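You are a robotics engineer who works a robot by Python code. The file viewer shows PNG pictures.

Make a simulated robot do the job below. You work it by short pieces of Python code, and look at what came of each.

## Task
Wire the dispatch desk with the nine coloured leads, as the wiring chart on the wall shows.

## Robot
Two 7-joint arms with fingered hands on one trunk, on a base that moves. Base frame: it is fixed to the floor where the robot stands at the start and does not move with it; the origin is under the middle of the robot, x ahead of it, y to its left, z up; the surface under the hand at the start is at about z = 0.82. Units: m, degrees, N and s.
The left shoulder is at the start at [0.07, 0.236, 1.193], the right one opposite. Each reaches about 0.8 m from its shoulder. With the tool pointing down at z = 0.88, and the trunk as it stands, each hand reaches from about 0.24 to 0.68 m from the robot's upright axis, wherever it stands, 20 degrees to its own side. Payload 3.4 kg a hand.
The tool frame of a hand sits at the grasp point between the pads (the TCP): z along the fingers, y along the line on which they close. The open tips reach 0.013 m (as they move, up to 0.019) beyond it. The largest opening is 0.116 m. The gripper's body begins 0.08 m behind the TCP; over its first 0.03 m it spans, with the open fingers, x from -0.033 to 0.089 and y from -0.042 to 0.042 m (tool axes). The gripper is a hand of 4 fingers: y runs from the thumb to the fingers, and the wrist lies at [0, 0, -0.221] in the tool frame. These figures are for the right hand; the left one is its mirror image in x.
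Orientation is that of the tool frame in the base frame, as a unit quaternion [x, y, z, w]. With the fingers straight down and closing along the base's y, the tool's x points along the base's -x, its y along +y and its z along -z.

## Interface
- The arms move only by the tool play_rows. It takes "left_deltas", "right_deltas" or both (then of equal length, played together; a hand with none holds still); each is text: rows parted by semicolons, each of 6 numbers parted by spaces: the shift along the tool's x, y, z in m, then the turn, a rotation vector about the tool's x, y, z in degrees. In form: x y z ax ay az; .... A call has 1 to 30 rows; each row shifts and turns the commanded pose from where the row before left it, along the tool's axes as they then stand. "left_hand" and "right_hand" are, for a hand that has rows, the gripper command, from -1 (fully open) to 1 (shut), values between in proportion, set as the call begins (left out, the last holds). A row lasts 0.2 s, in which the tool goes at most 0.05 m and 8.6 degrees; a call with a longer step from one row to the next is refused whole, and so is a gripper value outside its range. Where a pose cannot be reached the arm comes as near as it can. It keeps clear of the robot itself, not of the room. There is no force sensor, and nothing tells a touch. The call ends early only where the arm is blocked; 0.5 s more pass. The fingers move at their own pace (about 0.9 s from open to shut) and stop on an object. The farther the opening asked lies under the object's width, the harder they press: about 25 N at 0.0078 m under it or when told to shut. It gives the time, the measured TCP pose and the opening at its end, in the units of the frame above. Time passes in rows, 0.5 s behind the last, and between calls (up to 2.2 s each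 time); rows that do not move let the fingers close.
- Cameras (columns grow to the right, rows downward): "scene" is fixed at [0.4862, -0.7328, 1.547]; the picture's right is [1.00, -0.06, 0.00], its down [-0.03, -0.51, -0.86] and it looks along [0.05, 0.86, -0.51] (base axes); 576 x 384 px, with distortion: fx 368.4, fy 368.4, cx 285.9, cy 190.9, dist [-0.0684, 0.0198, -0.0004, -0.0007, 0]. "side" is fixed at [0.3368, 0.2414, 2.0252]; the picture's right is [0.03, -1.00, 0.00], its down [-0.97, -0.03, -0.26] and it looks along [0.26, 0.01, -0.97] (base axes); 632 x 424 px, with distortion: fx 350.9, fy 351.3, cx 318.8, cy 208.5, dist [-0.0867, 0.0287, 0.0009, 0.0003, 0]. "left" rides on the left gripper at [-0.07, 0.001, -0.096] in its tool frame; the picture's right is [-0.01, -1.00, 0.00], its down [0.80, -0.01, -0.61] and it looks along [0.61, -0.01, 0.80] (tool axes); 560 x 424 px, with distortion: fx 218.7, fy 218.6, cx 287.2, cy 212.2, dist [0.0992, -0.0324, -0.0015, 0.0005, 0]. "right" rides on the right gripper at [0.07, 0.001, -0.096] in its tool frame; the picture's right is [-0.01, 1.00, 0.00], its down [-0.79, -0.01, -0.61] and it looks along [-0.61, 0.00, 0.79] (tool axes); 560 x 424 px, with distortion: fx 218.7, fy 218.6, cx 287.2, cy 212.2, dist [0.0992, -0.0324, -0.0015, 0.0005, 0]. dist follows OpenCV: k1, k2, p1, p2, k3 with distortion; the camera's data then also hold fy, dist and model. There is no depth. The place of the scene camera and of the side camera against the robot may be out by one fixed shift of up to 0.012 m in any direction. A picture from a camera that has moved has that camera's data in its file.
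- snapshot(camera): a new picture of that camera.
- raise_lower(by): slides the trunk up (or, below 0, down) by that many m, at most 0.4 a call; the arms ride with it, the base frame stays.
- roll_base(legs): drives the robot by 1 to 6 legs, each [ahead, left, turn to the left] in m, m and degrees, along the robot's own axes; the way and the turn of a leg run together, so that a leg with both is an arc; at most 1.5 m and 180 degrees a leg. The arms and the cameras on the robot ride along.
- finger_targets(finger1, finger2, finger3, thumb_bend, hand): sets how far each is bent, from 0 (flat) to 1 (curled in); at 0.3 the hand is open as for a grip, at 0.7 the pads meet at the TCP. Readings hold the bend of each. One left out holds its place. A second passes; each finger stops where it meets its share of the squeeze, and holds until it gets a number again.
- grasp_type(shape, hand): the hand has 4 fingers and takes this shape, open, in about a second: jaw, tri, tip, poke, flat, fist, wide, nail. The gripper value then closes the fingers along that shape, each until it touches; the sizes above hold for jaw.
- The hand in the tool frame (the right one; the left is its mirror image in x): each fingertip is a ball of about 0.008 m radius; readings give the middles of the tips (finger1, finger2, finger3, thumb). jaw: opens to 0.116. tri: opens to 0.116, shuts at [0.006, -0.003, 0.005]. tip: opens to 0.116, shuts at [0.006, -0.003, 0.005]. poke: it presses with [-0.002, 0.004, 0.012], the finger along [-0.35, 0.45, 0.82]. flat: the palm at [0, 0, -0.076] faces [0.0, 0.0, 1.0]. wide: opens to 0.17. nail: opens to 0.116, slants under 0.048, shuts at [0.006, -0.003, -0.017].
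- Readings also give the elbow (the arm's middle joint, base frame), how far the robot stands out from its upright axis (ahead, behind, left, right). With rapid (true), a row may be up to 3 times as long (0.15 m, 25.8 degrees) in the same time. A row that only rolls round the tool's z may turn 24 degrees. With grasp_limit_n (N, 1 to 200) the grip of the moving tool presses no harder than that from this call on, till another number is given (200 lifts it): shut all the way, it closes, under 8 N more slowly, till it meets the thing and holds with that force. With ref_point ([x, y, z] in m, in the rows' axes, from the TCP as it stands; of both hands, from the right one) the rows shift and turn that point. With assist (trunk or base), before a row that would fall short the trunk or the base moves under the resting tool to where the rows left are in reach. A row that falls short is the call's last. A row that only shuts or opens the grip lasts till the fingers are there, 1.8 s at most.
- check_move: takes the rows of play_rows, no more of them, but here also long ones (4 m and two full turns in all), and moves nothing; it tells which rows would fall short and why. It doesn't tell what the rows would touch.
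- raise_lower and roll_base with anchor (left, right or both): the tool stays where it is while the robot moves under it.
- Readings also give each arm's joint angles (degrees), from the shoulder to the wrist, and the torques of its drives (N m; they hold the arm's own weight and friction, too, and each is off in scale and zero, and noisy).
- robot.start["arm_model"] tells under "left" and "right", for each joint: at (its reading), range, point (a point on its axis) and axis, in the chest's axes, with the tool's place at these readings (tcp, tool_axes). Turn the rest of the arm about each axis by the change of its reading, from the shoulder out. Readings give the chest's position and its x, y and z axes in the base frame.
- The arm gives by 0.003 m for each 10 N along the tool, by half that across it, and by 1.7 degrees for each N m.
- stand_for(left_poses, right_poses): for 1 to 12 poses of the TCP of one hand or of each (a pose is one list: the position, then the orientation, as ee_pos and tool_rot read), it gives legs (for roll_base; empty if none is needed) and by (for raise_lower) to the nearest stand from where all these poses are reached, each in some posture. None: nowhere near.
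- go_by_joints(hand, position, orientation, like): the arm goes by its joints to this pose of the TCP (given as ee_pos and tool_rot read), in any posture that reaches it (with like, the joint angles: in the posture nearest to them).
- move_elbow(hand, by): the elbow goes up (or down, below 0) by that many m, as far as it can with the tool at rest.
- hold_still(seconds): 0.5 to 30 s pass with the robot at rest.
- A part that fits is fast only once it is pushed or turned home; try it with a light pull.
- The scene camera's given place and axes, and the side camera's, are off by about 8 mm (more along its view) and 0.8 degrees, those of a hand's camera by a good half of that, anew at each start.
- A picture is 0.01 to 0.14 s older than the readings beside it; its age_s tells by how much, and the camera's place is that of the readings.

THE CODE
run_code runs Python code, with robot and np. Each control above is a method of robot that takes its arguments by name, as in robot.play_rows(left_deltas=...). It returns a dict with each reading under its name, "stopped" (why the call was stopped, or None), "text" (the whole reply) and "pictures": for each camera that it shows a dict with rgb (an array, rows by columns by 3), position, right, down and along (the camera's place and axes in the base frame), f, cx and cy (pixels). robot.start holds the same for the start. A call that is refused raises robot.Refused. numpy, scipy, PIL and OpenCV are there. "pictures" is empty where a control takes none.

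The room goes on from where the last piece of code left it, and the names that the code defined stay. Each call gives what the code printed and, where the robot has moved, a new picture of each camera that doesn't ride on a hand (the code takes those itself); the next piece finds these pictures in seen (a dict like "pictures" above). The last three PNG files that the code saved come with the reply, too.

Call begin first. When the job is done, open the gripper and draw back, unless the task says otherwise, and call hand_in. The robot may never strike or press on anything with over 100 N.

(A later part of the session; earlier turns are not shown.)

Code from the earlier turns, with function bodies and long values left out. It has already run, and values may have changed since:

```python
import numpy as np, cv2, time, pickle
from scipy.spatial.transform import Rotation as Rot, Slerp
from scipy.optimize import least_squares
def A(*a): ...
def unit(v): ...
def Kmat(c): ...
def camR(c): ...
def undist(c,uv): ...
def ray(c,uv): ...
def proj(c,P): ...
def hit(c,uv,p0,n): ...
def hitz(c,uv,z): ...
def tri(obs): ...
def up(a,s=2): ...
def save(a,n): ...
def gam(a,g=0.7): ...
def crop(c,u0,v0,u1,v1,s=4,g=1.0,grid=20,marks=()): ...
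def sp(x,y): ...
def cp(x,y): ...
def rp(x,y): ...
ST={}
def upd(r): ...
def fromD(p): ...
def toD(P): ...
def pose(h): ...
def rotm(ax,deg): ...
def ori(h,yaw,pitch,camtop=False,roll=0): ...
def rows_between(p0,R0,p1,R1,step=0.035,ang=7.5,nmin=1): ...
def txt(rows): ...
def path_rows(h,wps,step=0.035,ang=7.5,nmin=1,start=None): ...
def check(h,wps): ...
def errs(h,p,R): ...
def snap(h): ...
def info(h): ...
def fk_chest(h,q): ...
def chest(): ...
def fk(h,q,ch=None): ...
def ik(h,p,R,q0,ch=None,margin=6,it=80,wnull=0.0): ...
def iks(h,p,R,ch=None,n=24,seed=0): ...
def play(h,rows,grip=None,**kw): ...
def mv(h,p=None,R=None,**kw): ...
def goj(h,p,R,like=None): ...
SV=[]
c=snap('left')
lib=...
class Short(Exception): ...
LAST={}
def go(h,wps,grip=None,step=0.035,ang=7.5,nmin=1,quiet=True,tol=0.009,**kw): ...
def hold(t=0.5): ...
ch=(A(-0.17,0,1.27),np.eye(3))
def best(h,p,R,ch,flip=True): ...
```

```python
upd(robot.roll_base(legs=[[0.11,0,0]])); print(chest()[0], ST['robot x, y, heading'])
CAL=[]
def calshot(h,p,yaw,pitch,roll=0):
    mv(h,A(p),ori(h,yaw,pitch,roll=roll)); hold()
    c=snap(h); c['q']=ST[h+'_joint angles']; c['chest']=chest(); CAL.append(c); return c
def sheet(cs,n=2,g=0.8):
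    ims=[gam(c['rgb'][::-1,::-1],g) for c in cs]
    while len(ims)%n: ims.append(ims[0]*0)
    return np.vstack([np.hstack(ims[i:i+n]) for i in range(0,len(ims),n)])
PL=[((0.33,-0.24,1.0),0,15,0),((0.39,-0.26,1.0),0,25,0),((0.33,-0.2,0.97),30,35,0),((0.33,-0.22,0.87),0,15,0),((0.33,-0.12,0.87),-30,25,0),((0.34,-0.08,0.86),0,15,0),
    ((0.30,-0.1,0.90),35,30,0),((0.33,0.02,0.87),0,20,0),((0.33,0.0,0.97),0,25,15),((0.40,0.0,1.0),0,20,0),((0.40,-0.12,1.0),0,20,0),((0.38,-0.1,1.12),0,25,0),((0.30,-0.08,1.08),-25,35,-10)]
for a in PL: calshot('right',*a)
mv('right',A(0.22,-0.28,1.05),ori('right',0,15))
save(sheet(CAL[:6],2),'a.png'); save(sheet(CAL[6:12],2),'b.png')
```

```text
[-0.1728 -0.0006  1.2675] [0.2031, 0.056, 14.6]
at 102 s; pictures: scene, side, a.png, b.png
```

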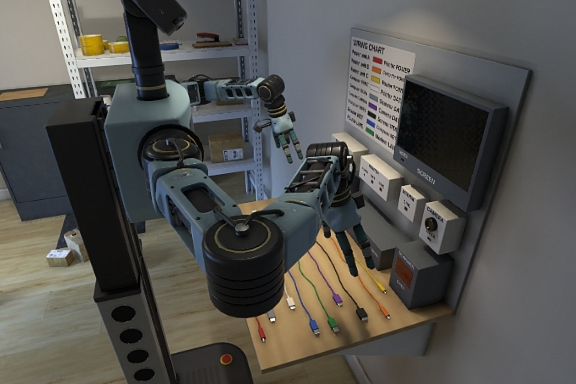

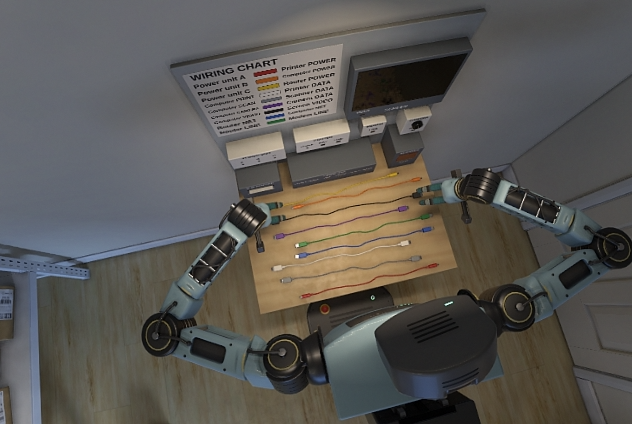

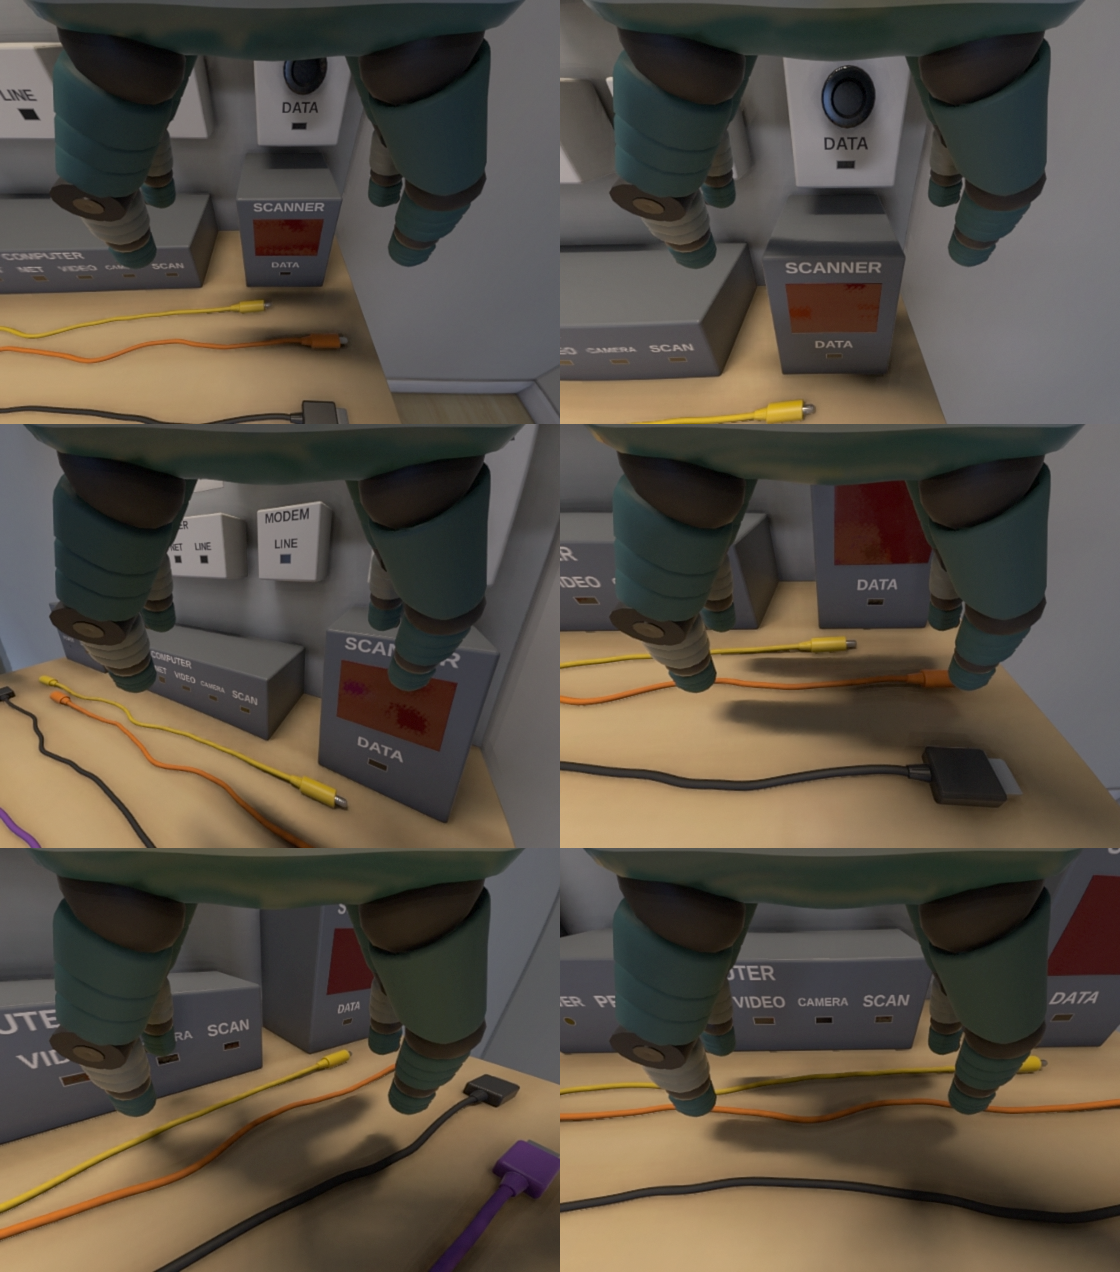

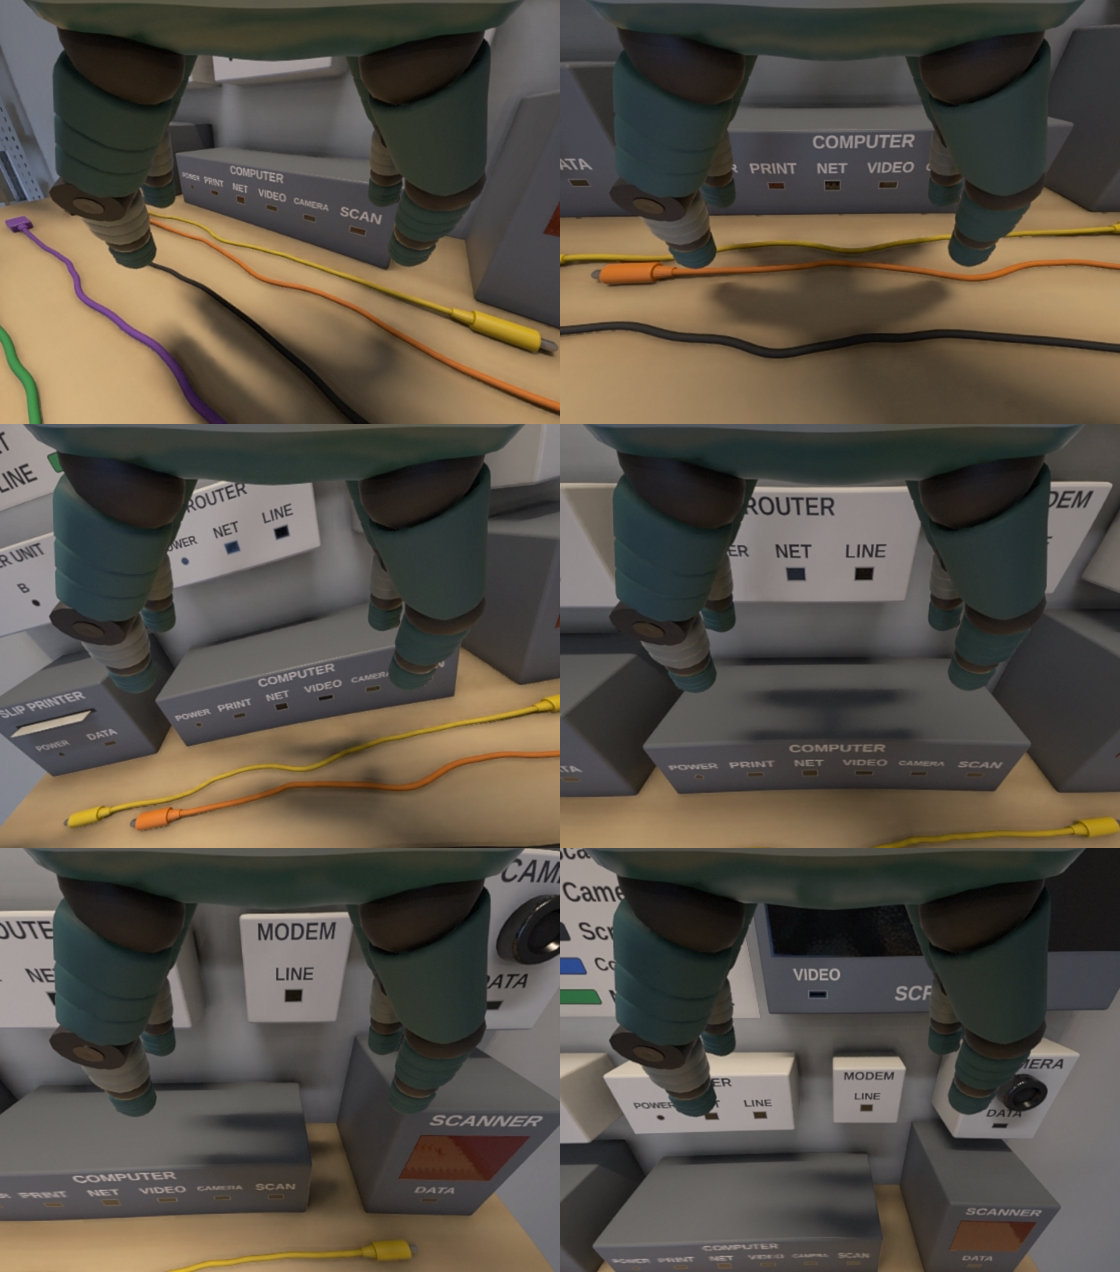

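```python
n0=len(CAL)
PL=[((0.33,0.24,1.0),0,15,0),((0.39,0.25,1.0),0,25,0),((0.33,0.2,0.97),-30,35,0),((0.33,0.26,0.87),0,15,0),((0.32,0.14,0.87),30,25,0),((0.34,0.10,0.86),0,15,0),
    ((0.30,0.1,0.90),-35,30,0),((0.33,-0.02,0.87),0,20,0),((0.33,0.04,0.97),0,25,-15),((0.40,0.05,1.0),0,20,0),((0.38,0.16,1.0),0,20,0),((0.30,0.12,1.08),25,35,10)]
for a in PL: calshot('left',*a)
mv('left',A(0.24,0.2,1.2),ori('left',0,50)); hold(); c=snap('left')
save(crop(gam(c['rgb'][::-1,::-1],0.8),140,40,420,300,4,grid=0),'c.png')
mv('left',A(0.22,0.28,1.05),ori('left',0,15))
save(sheet(CAL[n0:n0+6],2),'a.png')
```

```text
left at [0.2602 0.1754 1.1633] err mm [ 20.2 -24.6 -36.7] deg [2.  5.4 8. ] q [95.1, 56.7, -82.1, 144.1, 56.3, -99.1, -0.9]
Traceback (most recent call last):
  File "code14", line 6, in <module>
    mv('left',A(0.24,0.2,1.2),ori('left',0,50)); hold(); c=snap('left')
    ~~^^^^^^^^^^^^^^^^^^^^^^^^^^^^^^^^^^^^^^^^^
Short: left hand out of reach, approached as far as the arm can: row 4 (row 4: joint 4 at its end (1 is at the shoulder); short by 0.017 m and 3.0 degrees) | left joints allow a turn about the tool's z of: [180.0, -180.0]
at 127 s; pictures: scene, side
```

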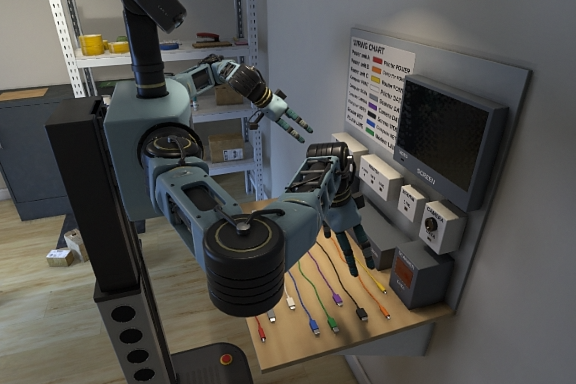

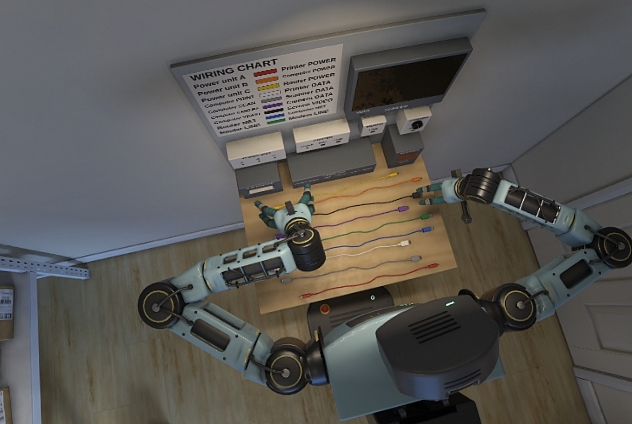

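```python
mv('left',A(0.31,0.17,1.29),ori('left',0,40)); hold(); c=snap('left')
save(crop(gam(c['rgb'][::-1,::-1],0.8),100,40,460,380,3,grid=0),'c.png')
mv('left',A(0.24,0.28,1.05),ori('left',0,15))
save(sheet(CAL[n0:n0+6],2),'a.png')
```

```text
at 131 s; pictures: scene, side, c.png, a.png
```

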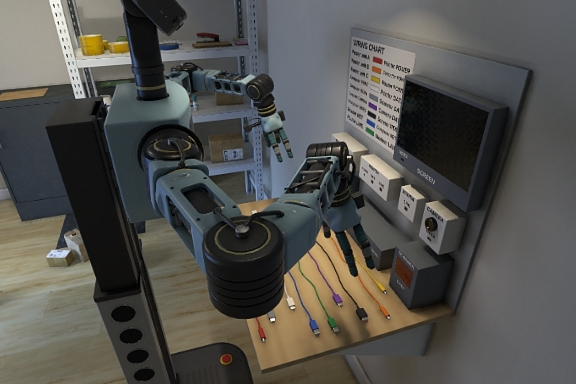

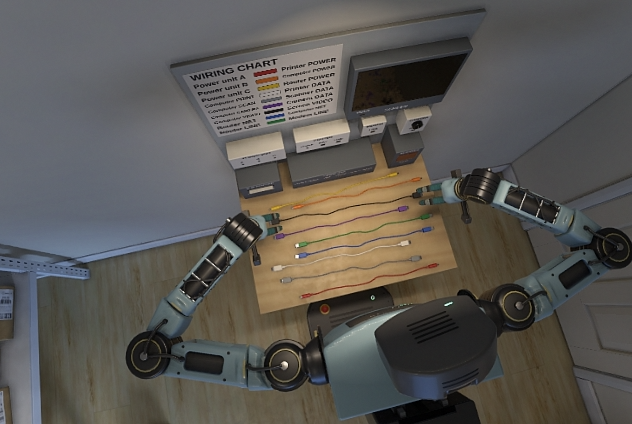

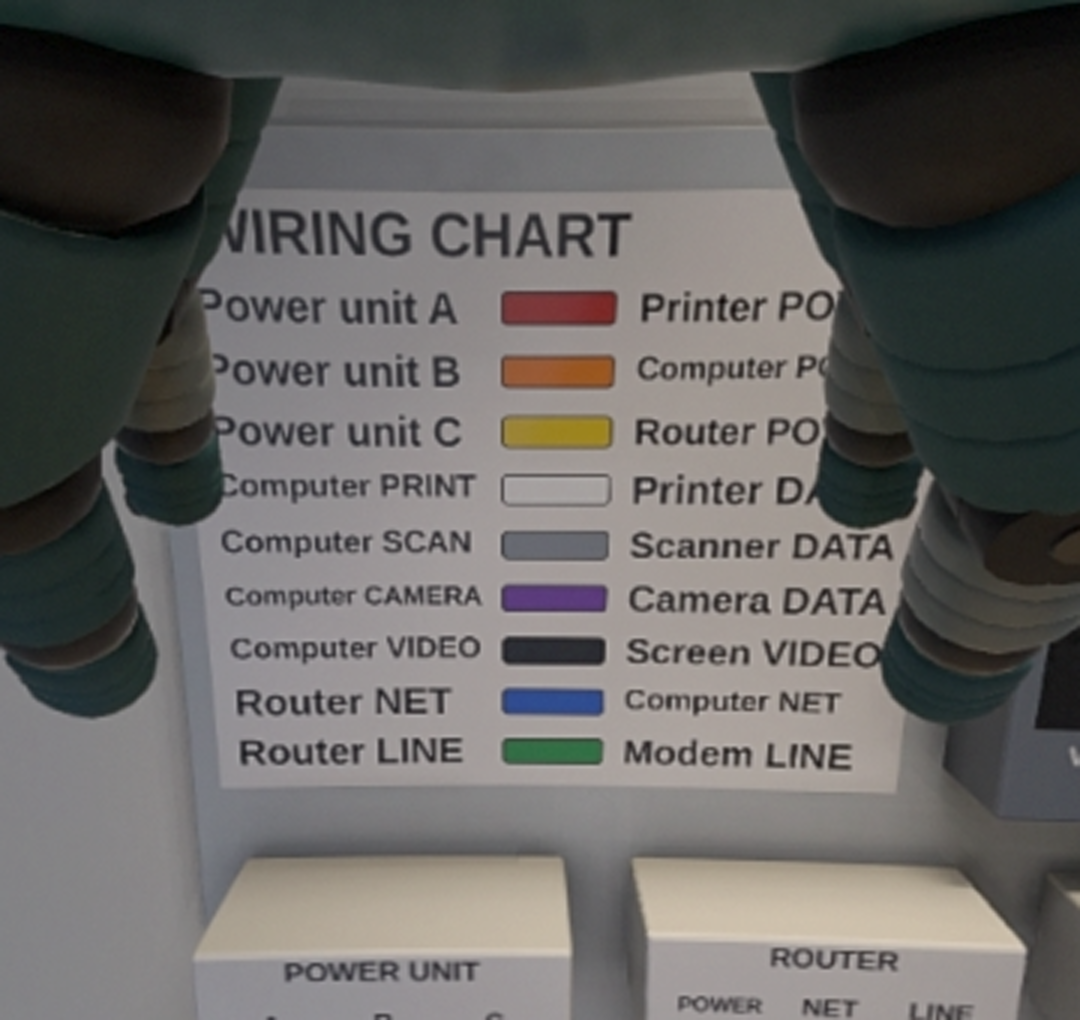

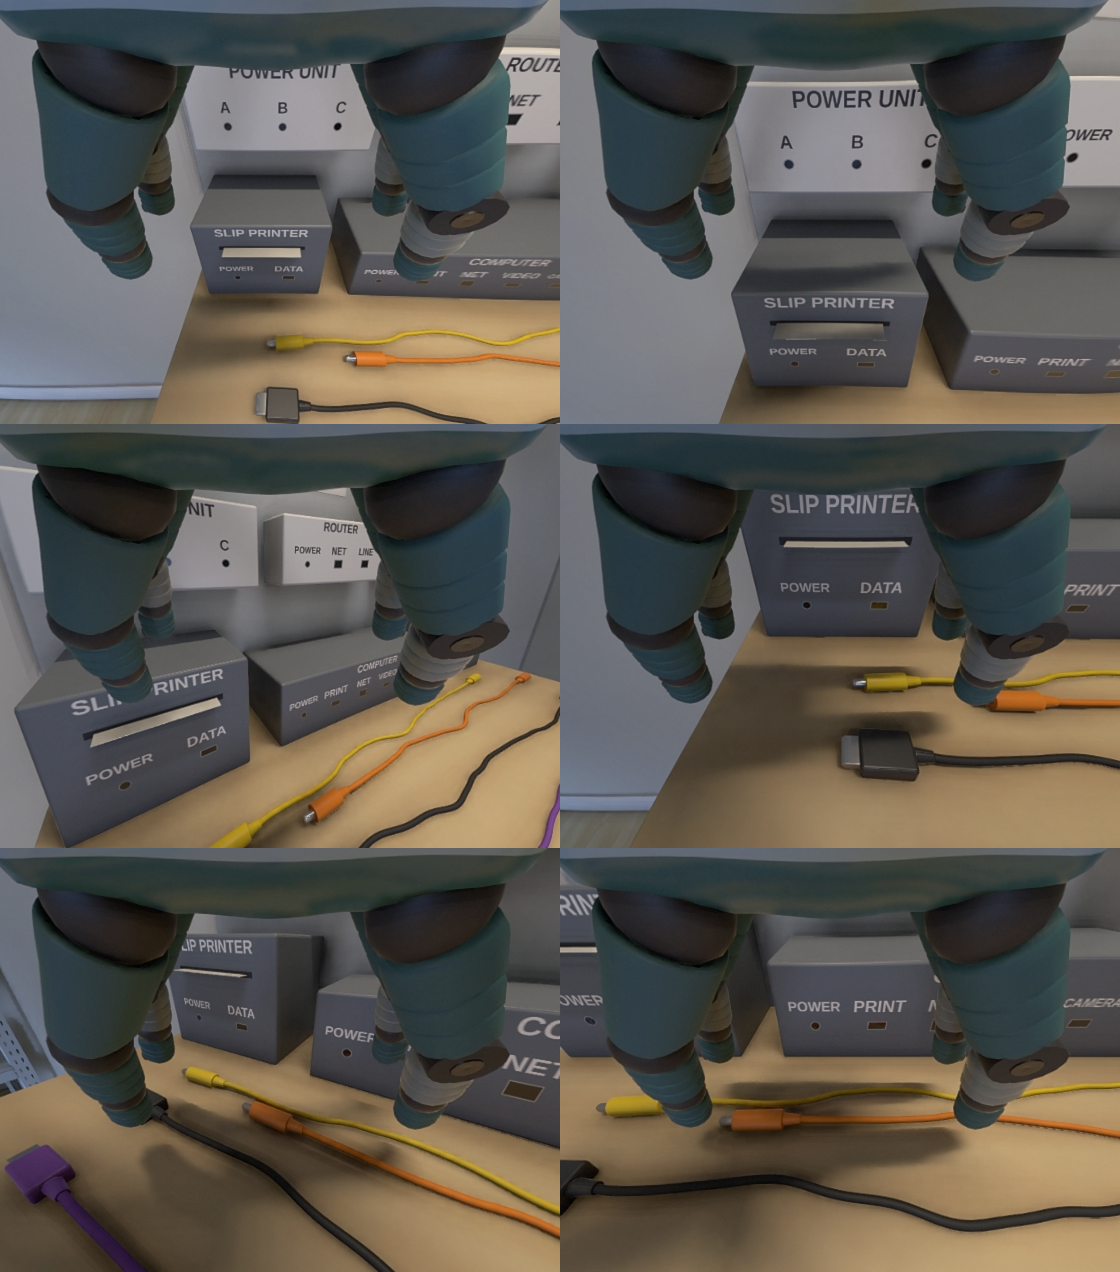

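```python
M={0:dict(cam=(299,126),scan=(285,273),cscan=(172,275),ccam=(130,275),cvid=(85,277),mline=(29,114)),
1:dict(cam=(286,164),scan=(274,356),cscan=(118,359),ccam=(60,361)),
2:dict(mline=(285,135),rline=(204,135),rnet=(178,135),scan=(378,341),cscan=(245,285),ccam=(213,273),cvid=(186,264)),
3:dict(scan=(315,178),cvid=(27,176)),4:dict(cscan=(232,197),scan=(347,174),cvid=(76,232)),
5:dict(cvid=(204,173),ccam=(264,172),cscan=(324,172),scan=(504,170),cpow=(10,173)),
6:dict(cpow=(192,187),cprint=(215,192),cnet=(241,199),cvid=(272,208),ccam=(310,218),cscan=(358,230)),
7:dict(pdata=(21,183),cprint=(216,186),cnet=(272,186),cvid=(328,185)),
8:dict(B=(36,178),rpow=(185,137),rnet=(232,124),rline=(281,108),cpow=(198,300),cprint=(240,292),cnet=(281,283),cvid=(326,274),ccam=(373,265),ppow=(62,330),pdata=(110,319)),
9:dict(rnet=(236,150),rline=(304,150),cpow=(139,352),cprint=(195,351),cnet=(250,349),cvid=(305,349),ccam=(359,349),cscan=(415,350)),
10:dict(mline=(293,148)),11:dict(scr=(258,146),rpow=(100,270),rline=(200,267),mline=(306,260),cam=(440,277)),
13:dict(A=(228,127),B=(282,127),C=(338,126),ppow=(238,277),pdata=(288,277)),
14:dict(A=(229,164),B=(297,164),C=(366,163),rpow=(512,158),ppow=(235,364),pdata=(305,365),cpow=(434,371),cprint=(495,375)),
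15:dict(C=(226,139),rpow=(307,141),rnet=(338,141),rline=(364,140),ppow=(124,362),pdata=(209,326),cpow=(304,292),cprint=(336,279)),
16:dict(ppow=(247,181),pdata=(319,182),cprint=(518,185)),17:dict(ppow=(199,169),pdata=(241,179),cpow=(347,205),cnet=(524,243)),
18:dict(cpow=(255,178),cprint=(317,178),ccam=(518,176),pdata=(31,173))}
OBS=[(i,k,A(559-p[0],423-p[1])) for i,d in M.items() for k,p in d.items()]
ALL=CAL+[SV[0],SV[1]]
OBS+=[(len(CAL),'scr',A(559-339.8,423-186.3)),(len(CAL)+1,'scr',A(559-237.5,423-63.2))]
# nominal mounts
NOM={}
for h in('left','right'):
    ts=[];Rs=[]
    for c in CAL:
        if c['name']==h:
            p,R=c['tcp']; ts.append(R.T@(c['position']-p)); Rs.append(R.T@camR(c))
    print(h,np.mean(ts,0),np.std(ts,0)); Rm=Rot.from_matrix(Rs).mean(); print(np.degrees((Rot.from_matrix(Rs)*Rm.inv()).as_rotvec()).std(0))
    NOM[h]=(np.mean(ts,0),Rm.as_matrix())
names=sorted({o[1] for o in OBS})
SOCK={k:tri([(ALL[i],uv) for i,kk,uv in OBS if kk==k])[0] for k in names}
def mkcam(c,mount,dp=np.zeros(6),tcp=None):
    p,R=tcp or c['tcp']; p=p+dp[:3]; R=Rot.from_rotvec(dp[3:]).as_matrix()@R
    Rc=R@mount[1]; d=dict(c); d.update(position=p+R@mount[0],right=Rc[:,0],down=Rc[:,1],along=Rc[:,2]); return d
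def BA(OBS,SOCK,sp=0.001,sr=0.15,spx=0.5):
    names=sorted({o[1] for o in OBS}); n=len(ALL)
    x0=np.r_[np.zeros(12),np.zeros(6*n),np.concatenate([SOCK[k] for k in names])]
    byi={}
    for i,k,uv in OBS: byi.setdefault(i,[]).append((names.index(k),uv))
    def mounts(x): return {h:(NOM[h][0]+x[6*j:6*j+3],Rot.from_rotvec(x[6*j+3:6*j+6]).as_matrix()@NOM[h][1]) for j,h in enumerate(('left','right'))}
    def f(x):
        mo=mounts(x); dp=x[12:12+6*n].reshape(n,6); P=x[12+6*n:].reshape(-1,3); r=[]
        for i,l in byi.items():
            c=mkcam(ALL[i],mo[ALL[i]['name']],dp[i]); r.append(((proj(c,P[[a for a,_ in l]])-np.array([b for _,b in l]))/spx).ravel())
        r.append((dp/np.r_[[sp]*3,[np.radians(sr)]*3]).ravel()); r.append(x[:12]/np.tile(np.r_[[0.005]*3,[0.015]*3],2))
        return np.concatenate(r)
    s=least_squares(f,x0,loss='soft_l1',x_scale=0.001,max_nfev=40); x=s.x
    res=f(x)[:2*len(OBS)]*spx; dp=x[12:12+6*n].reshape(n,6)
    print('px rms',res.std(),'max',np.abs(res).max(),'mount mm/deg',x[:3]*1e3,np.degrees(x[3:6]),x[6:9]*1e3,np.degrees(x[9:12]))
    print('pose corr std mm',dp[:,:3].std(0)*1e3,'deg',np.degrees(dp[:,3:].std(0)))
    return mounts(x),dp,{k:v for k,v in zip(names,x[12+6*n:].reshape(-1,3))},res
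MOUNT,DP,SOCK,res=BA(OBS,SOCK)
for k,v in sorted(SOCK.items(),key=lambda kv:(round(kv[1][2],1),-kv[1][1])): print(k,v)
```

```text
left [-0.069   0.0014 -0.0952] [0.0007 0.001  0.0009]
[0.0521 0.0964 0.0493]
right [ 0.0702  0.0014 -0.0958] [0.0005 0.0008 0.0009]
[0.0568 0.0595 0.0582]
px rms 11.062589432850451 max 133.29476753008709 mount mm/deg [ 5.265  -3.3002 -0.0135] [-0.1554  0.4628  0.3595] [-1.0977  0.109  -0.5627] [-0.2565  0.2922 -0.2014]
pose corr std mm [0.5263 0.3587 0.6184] deg [0.0621 0.0398 0.0968]
ppow [0.4035 0.2825 0.8566]
pdata [0.4032 0.2232 0.8563]
cpow [0.4031 0.1181 0.8532]
cprint [0.4022 0.0702 0.8535]
cnet [0.4025 0.0224 0.8535]
cvid [ 0.4026 -0.0258  0.853 ]
ccam [ 0.4035 -0.0736  0.8528]
cscan [ 0.4033 -0.1217  0.8531]
scan [ 0.4034 -0.2561  0.8504]
A [0.4365 0.2798 1.0191]
B [0.4512 0.2329 1.0153]
C [0.4537 0.1819 1.0149]
rpow [0.4597 0.0781 1.0151]
rnet [0.4599 0.0284 1.0145]
rline [ 0.4601 -0.0213  1.0149]
mline [ 0.4696 -0.1351  1.0149]
cam [ 0.4517 -0.2667  1.0101]
scr [ 0.4702 -0.0865  1.1389]
at 131 s; pictures: none, as the robot has not moved
```

```python
for i,k,uv in OBS:
    e=proj(mkcam(ALL[i],MOUNT[ALL[i]['name']],DP[i]),SOCK[k])-uv
    if np.abs(e).max()>2: print(i,k,e)
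def rect(c,P0,e1,e2,w,h,res=0.00025,color=False):
    "picture rectified on a plane: columns along e1, rows along e2, centred at P0"
    nx=int(round(w/res))|1; ny=int(round(h/res))|1
    gx,gy=np.meshgrid((np.arange(nx)-nx//2)*res,(np.arange(ny)-ny//2)*res)
    uv=proj(c,(P0+gx[...,None]*e1+gy[...,None]*e2).reshape(-1,3)).reshape(ny,nx,2).astype(np.float32)
    im=c['rgb'] if color else cv2.cvtColor(c['rgb'],cv2.COLOR_RGB2GRAY)
    return cv2.remap(im,uv[...,0],uv[...,1],cv2.INTER_CUBIC,borderMode=cv2.BORDER_CONSTANT),uv
EV=A(0,-1,0); EZ=A(0,0,-1)
OBS=[o for o in OBS if np.abs(proj(mkcam(ALL[o[0]],MOUNT[ALL[o[0]]['name']],DP[o[0]]),SOCK[o[1]])-o[2]).max()<4 or o[1]=='A']
SOCK['A']=A(0.453,0.285,1.015)
for i in(13,14): print(i,A(559,423)-proj(mkcam(ALL[i],MOUNT['left'],DP[i]),SOCK['A']),A(559,423)-proj(mkcam(ALL[i],MOUNT['left'],DP[i]),SOCK['B']))
save(sheet([CAL[13],CAL[14]]),'a.png')
```

```text
0 mline [-133.2948   -0.1684]
18 pdata [-77.0153  -0.0867]
13 [225.6837 125.9547] [282.4641 126.7545]
14 [226.3401 163.6126] [296.7472 164.0067]
at 131 s; pictures: a.png
```

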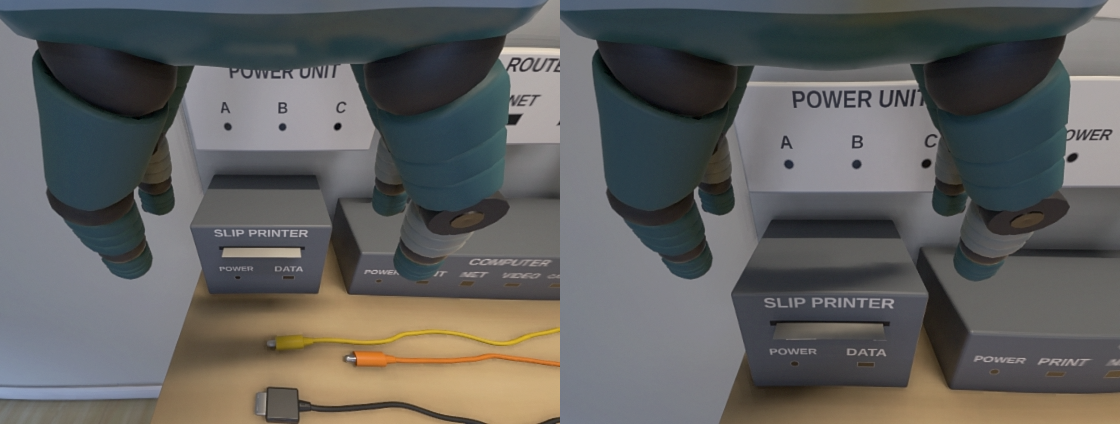

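```python
SOCK['A']=A(0.453,0.283,1.015)
RES=0.00025
def cams(): return [mkcam(c,MOUNT[c['name']],DP[i]) for i,c in enumerate(ALL)]
def subpeak(m):
    _,mx,_,(x,y)=cv2.minMaxLoc(m)
    if 0<x<m.shape[1]-1 and 0<y<m.shape[0]-1:
        dx=0.5*(m[y,x-1]-m[y,x+1])/(m[y,x-1]-2*mx+m[y,x+1]-1e-12); dy=0.5*(m[y-1,x]-m[y+1,x])/(m[y-1,x]-2*mx+m[y+1,x]-1e-12)
        return x+dx,y+dy,mx
    return x,y,0
LW={k:(0.016 if k in 'ABC' else 0.036) for k in SOCK}; LZ=0.019; LH=0.018
def label_match(c,k,S=None,sr=0.004):
    S=SOCK[k] if S is None else S
    P0=S+A(0,0,LZ)
    if (P0-c['position'])@c['along']<0.03: return None
    im,uv=rect(c,P0,EV,EZ,LW[k]+2*sr,LH+2*sr)
    m=cv2.matchTemplate(im.astype(np.float32),TMPL[k],cv2.TM_CCOEFF_NORMED)
    x,y,s=subpeak(m); off=(x-(m.shape[1]-1)/2)*RES*EV+(y-(m.shape[0]-1)/2)*RES*EZ
    return off,s,proj(c,P0+off)
REF=dict(A=14,B=14,C=13,ppow=16,pdata=16,cpow=18,cprint=18,cnet=7,cvid=5,ccam=5,cscan=5,scan=3,rpow=8,rnet=9,rline=9,mline=10,cam=1,scr=11)
CS=cams()
REF['rpow']=22
TMPL={k:rect(CS[REF[k]],SOCK[k]+A(0,0,LZ),EV,EZ,LW[k],LH)[0].astype(np.float32) for k in SOCK}
for it in range(2):
    CS=cams(); OB2=[]
    for k in SOCK:
        for i,c in enumerate(CS):
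            m=label_match(c,k)
            if m and m[1]>0.8 and 8<m[2][0]<552 and 8<m[2][1]<416: OB2.append((i,k,m[2]))
    print(len(OB2),{k:sum(o[1]==k for o in OB2) for k in SOCK})
    MOUNT,DP,LAB,res=BA(OB2,{k:v+A(0,0,LZ) for k,v in SOCK.items()},spx=0.15)
    SOCK={k:v-A(0,0,LZ) for k,v in LAB.items()}
for k,v in sorted(SOCK.items(),key=lambda kv:(round(kv[1][2],1),-kv[1][1])): print(k,v)
CS=cams()
d=[]
for i,c in enumerate(ALL):
    p,R=c['tcp']; n=c['position']-(p+R@NOM[c['name']][0]); d.append(np.r_[DP[i,:3],n]*1e3)
d=np.array(d); print(d.round(1)); print([np.corrcoef(d[:,j],d[:,j+3])[0,1] for j in range(3)])
ims=[rect(CS[REF[k]],SOCK[k]+A(0,0,0.008),EV,EZ,0.044,0.044,color=True)[0] for k in SOCK]
save(gam(np.vstack([np.hstack(ims[i:i+6]) for i in(0,6,12)]),0.7),'a.png')
```

```text
145 {'A': 4, 'B': 5, 'C': 5, 'cam': 3, 'ccam': 14, 'cnet': 16, 'cpow': 9, 'cprint': 12, 'cscan': 13, 'cvid': 14, 'mline': 6, 'pdata': 8, 'ppow': 7, 'rline': 5, 'rnet': 6, 'rpow': 4, 'scan': 11, 'scr': 3}
px rms 0.0294846646907207 max 0.13460645429537976 mount mm/deg [ 3.6571 -1.1428  0.299 ] [ 0.197   0.3167 -0.019 ] [ 0.2111 -0.4524 -0.0759] [-0.1481  0.2518 -0.1194]
pose corr std mm [0.3735 0.5437 0.4926] deg [0.0536 0.0352 0.0387]
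150 {'A': 4, 'B': 5, 'C': 5, 'cam': 3, 'ccam': 14, 'cnet': 17, 'cpow': 10, 'cprint': 13, 'cscan': 13, 'cvid': 15, 'mline': 6, 'pdata': 10, 'ppow': 7, 'rline': 5, 'rnet': 6, 'rpow': 3, 'scan': 11, 'scr': 3}
px rms 0.030253197739305387 max 0.1399915635390414 mount mm/deg [ 3.6442 -1.12    0.3232] [ 0.2033  0.3211 -0.0156] [ 0.2008 -0.3952 -0.0915] [-0.1382  0.2643 -0.1064]
pose corr std mm [0.3773 0.5496 0.4937] deg [0.0545 0.0346 0.0412]
scan [ 0.4031 -0.2572  0.8494]
ppow [0.4033 0.2823 0.8544]
pdata [0.4032 0.2222 0.8539]
cpow [0.4032 0.1185 0.8515]
cprint [0.4032 0.0692 0.8514]
cnet [0.4032 0.0216 0.8512]
cvid [ 0.4032 -0.0261  0.8512]
ccam [ 0.4032 -0.0745  0.8514]
cscan [ 0.4032 -0.1231  0.8516]
A [0.4512 0.2825 1.0139]
B [0.4512 0.2325 1.0138]
C [0.4512 0.1822 1.0137]
rpow [0.4612 0.0784 1.013 ]
rnet [0.4611 0.0276 1.0136]
rline [ 0.461  -0.0226  1.0141]
mline [ 0.471  -0.1373  1.0134]
cam [ 0.4509 -0.2677  1.0098]
scr [ 0.4711 -0.0877  1.1381]
[[-0.5  0.6  0.3 -0.7  0.3  1.4]
 [ 0.3 -0.6  0.3  0.9 -1.7  1.1]
 [-0.2 -0.   0.1 -0.5  0.5  0. ]
 [-0.3 -0.2 -0.7 -0.3  1.1 -1.3]
 [ 0.2  0.2  0.7 -0.5  0.7  1.9]
 [-0.2  0.2 -0.4 -0.3  0.8 -0.6]
 [ 0.1  0.2  0.3  0.5 -0.3  0.1]
 [-0.4  0.   0.4 -0.1  0.1 -0.6]
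 [ 0.1 -0.3 -0.4  0.  -0.1 -1.4]
 [-0.3 -0.1  0.3  0.1 -0.8  0.4]
 [ 0.1 -1.1  0.4  0.6 -0.8 -0.1]
 [ 0.6  0.1 -0.3  0.4  0.4 -0.6]
 [-0.   0.1 -1.1  0.2  0.4 -0.4]
 [ 0.6 -0.2  0.9 -0.3 -0.4  1.1]
 [-0.6  0.5 -0.9 -0.3  0.6 -0.5]
 [-0.2  0.3  0.3 -0.   1.1  0.1]
 [-0.2  0.1 -0.   0.   0.6 -1.1]
 [ 0.2  0.3  0.9  0.6 -0.   0.6]
 [-0.8 -0.9 -0.6 -1.6 -1.1  0.1]
 [ 0.4 -0.8 -0.   2.1 -0.6 -0.8]
 [ 0.6 -1.  -0.5  0.2 -1.2 -0.6]
 [-0.2  1.6 -0.4 -0.   2.1 -0.8]
 [-0.6  0.4 -0.1  0.1 -0.  -0. ]
 [ 0.2 -0.1  0.3  0.7 -1.1  0.1]
 [ 0.3 -0.1 -0.  -0.6 -1.7  1.1]
 [ 0.4  0.2 -0.   1.1  1.  -0.6]
 [ 0.2  0.3 -0.  -0.4  0.6 -1.2]]
[np.float64(0.5126160402335435), np.float64(0.7250271932350519), np.float64(0.6132220306268144)]
at 131 s; pictures: a.png
```

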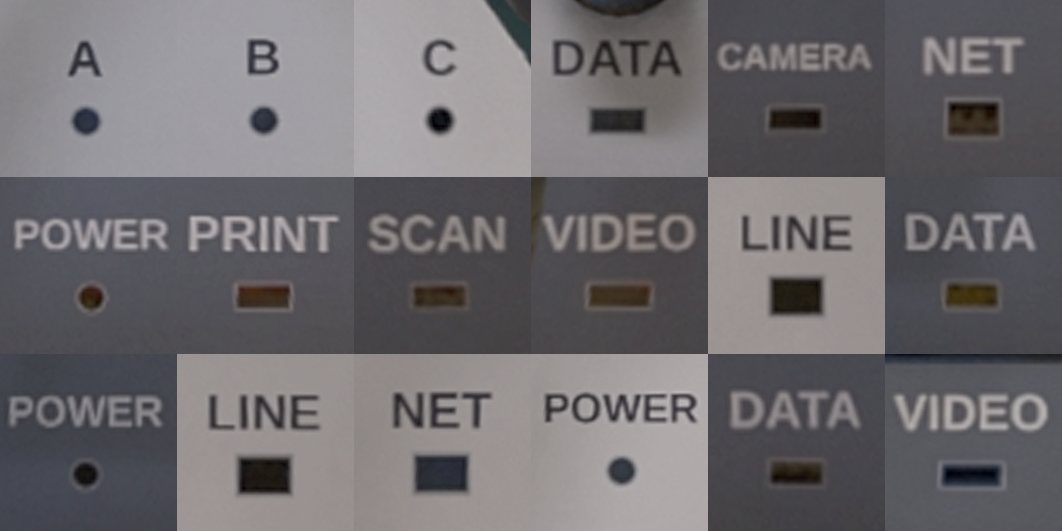

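```python
CS=cams(); ims=[]; NEW={}
for k in SOCK:
    acc=0;ws=0;acc2=0
    for i,kk,uv in OB2:
        if kk!=k: continue
        c=CS[i]; d=SOCK[k]-c['position']; w=(unit(d)[0]/np.linalg.norm(d))**4
        im=rect(c,SOCK[k],EV,EZ,0.024,0.018,0.0001)[0].astype(np.float32)
        im=im/np.median(np.r_[im[:,:15].ravel(),im[:,-15:].ravel()])
        acc=acc+w*im; ws+=w
    m=(acc/ws).astype(np.float32); m=cv2.GaussianBlur(m,(0,0),2)
    g=np.hypot(cv2.Sobel(m,cv2.CV_32F,1,0),cv2.Sobel(m,cv2.CV_32F,0,1))
    t=g[::-1,::-1][25:-25,25:-25]
    mm=cv2.matchTemplate(g,np.ascontiguousarray(t),cv2.TM_CCOEFF_NORMED); x,y,s=subpeak(mm)
    off=((x-25)*EV+(y-25)*EZ)*0.0001/2; NEW[k]=SOCK[k]+off
    print(k,NEW[k],(off*1e3).round(2),round(s,2))
    a=np.clip(m*140,0,255).astype(np.uint8); cv2.drawMarker(a,(int(round(120+(x-25)/2)),int(round(90+(y-25)/2))),255,cv2.MARKER_CROSS,12); ims.append(a)
save(np.vstack([np.hstack(ims[i:i+6]) for i in(0,6,12)]),'a.png')
for i,v in((5,-0.07),(7,0.03),(18,0.1),(16,0.25),(3,-0.255)):
    im=rect(CS[i],A(0.4032,v,0.815),EV,EZ,0.02,0.03,0.0001,True)[0].astype(float).mean(1)
    pr=im[:,0]-im[:,2]; j=np.argmax(np.gradient(cv2.GaussianBlur(pr[:,None],(0,0),3)[:,0])); print(i,'desk z',0.815-(j-150)*0.0001)
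LABOFF={k:LAB[k]-NEW[k] for k in NEW}; SOCK=NEW
```

```text
A [0.4512 0.2831 1.0137] [ 0.    0.55 -0.21] 1.0
B [0.4512 0.2329 1.0137] [ 0.    0.4  -0.03] 0.99
C [0.4512 0.1829 1.0138] [-0.    0.7   0.05] 1.0
cam [ 0.4509 -0.2671  1.0097] [ 0.    0.52 -0.12] 0.93
ccam [ 0.4032 -0.0743  0.8518] [-0.    0.21  0.31] 0.92
cnet [0.4032 0.0218 0.8516] [-0.    0.13  0.37] 0.95
cpow [0.4032 0.1177 0.8515] [ 0.   -0.79 -0.01] 0.97
cprint [0.4032 0.0697 0.8515] [-0.    0.51  0.13] 0.97
cscan [ 0.4032 -0.1223  0.8517] [-0.    0.8   0.19] 0.94
cvid [ 0.4032 -0.0262  0.8516] [ 0.   -0.1   0.38] 0.97
mline [ 0.471  -0.1373  1.0137] [ 0.   -0.01  0.3 ] 0.99
pdata [0.4032 0.2227 0.8544] [-0.    0.49  0.49] 0.94
ppow [0.4033 0.2829 0.8543] [ 0.    0.67 -0.05] 0.96
rline [ 0.461  -0.0223  1.0138] [ 0.    0.28 -0.28] 0.99
rnet [0.4611 0.0278 1.0138] [-0.    0.2   0.21] 0.99
rpow [0.4612 0.0779 1.0138] [ 0.   -0.57  0.88] 0.99
scan [ 0.4031 -0.2572  0.8497] [ 0.   -0.02  0.29] 0.93
scr [ 0.4711 -0.0873  1.1379] [ 0.    0.4  -0.25] 0.97
5 desk z 0.8217
7 desk z 0.8214999999999999
18 desk z 0.8218
16 desk z 0.8216
3 desk z 0.8218
at 131 s; pictures: a.png
```

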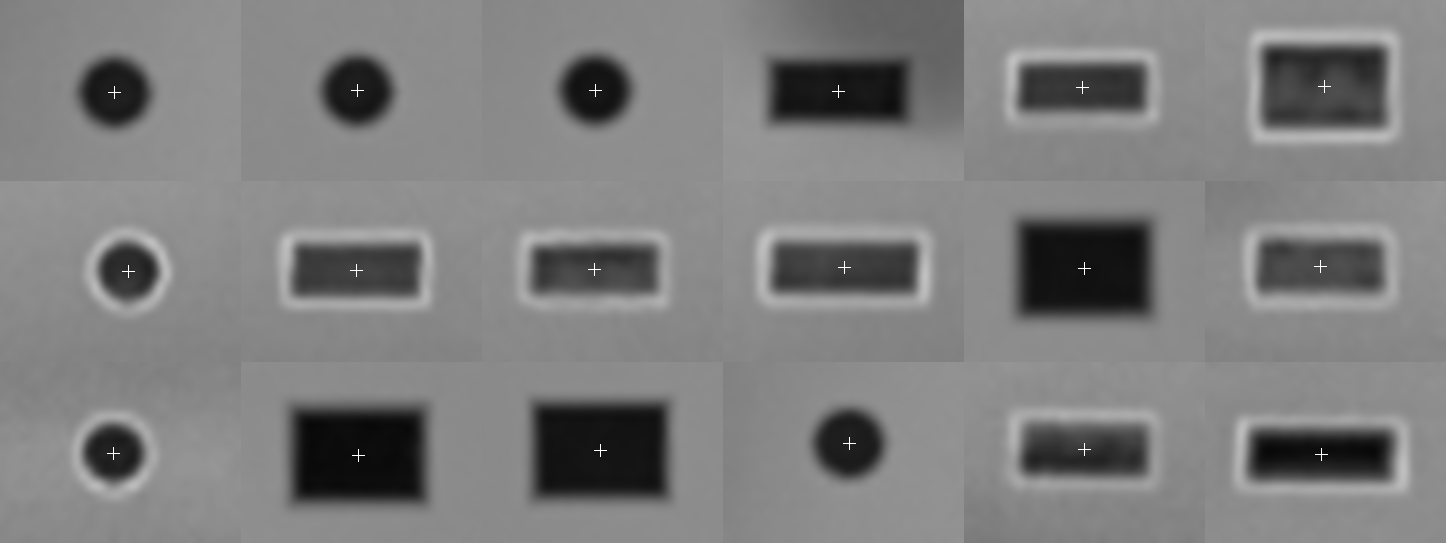

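```python
ZD=0.8217
def fix(c):
    "camera with calibrated mount; pose = mean of the two noisy sources"
    if 'raw' in c: return c
    h=c['name']; p,R=c['tcp']; Rc=camR(c)
    R2=Rc@NOM[h][1].T; p2=c['position']-R2@NOM[h][0]
    Rm=Rot.from_matrix([R,R2]).mean().as_matrix(); pm=(p+p2)/2
    d=mkcam(c,MOUNT[h],tcp=(pm,Rm)); d['tcp']=(pm,Rm); d['raw']=c['tcp']; return d
SVF=[fix(c) for c in SV]
EU=A(-1,0,0)
def top(c,u,v,z,w=0.07,h=0.04,res=0.0002): return rect(c,A(u,v,z),EV,EU,w,h,res,True)[0]
a=[gam(rect(SVF[i],A(u,v,ZD+0.006),EV,EU,0.2,0.2,0.0004,True)[0],0.8) for i,u,v in((6,0.29,0.2),(3,0.29,-0.23),(8,0.12,0.2),(5,0.12,-0.23))]
save(np.vstack([np.hstack(a[:2]),np.hstack(a[2:])]),'a.png')
def cr(c,P,r=45,s=5,g=0.7):
    u,v=proj(c,P); im=cv2.getRectSubPix(c['rgb'],(2*r,int(1.3*r)),(float(u),float(v))); return up(gam(im[::-1,::-1],g),s)
b=[cr(CS[3],A(0.275,-0.285,0.828)),cr(CS[16],A(0.285,0.235,0.828)),cr(CS[4],A(0.24,-0.22,0.828)),cr(CS[6],A(0.365,-0.215,0.828)),cr(CS[16],A(0.34,0.225,0.828)),cr(CS[18],A(0.32,0.145,0.828))]
save(np.vstack([np.hstack(b[:3]),np.hstack(b[3:])]),'b.png')
```

```text
at 131 s; pictures: a.png, b.png
```

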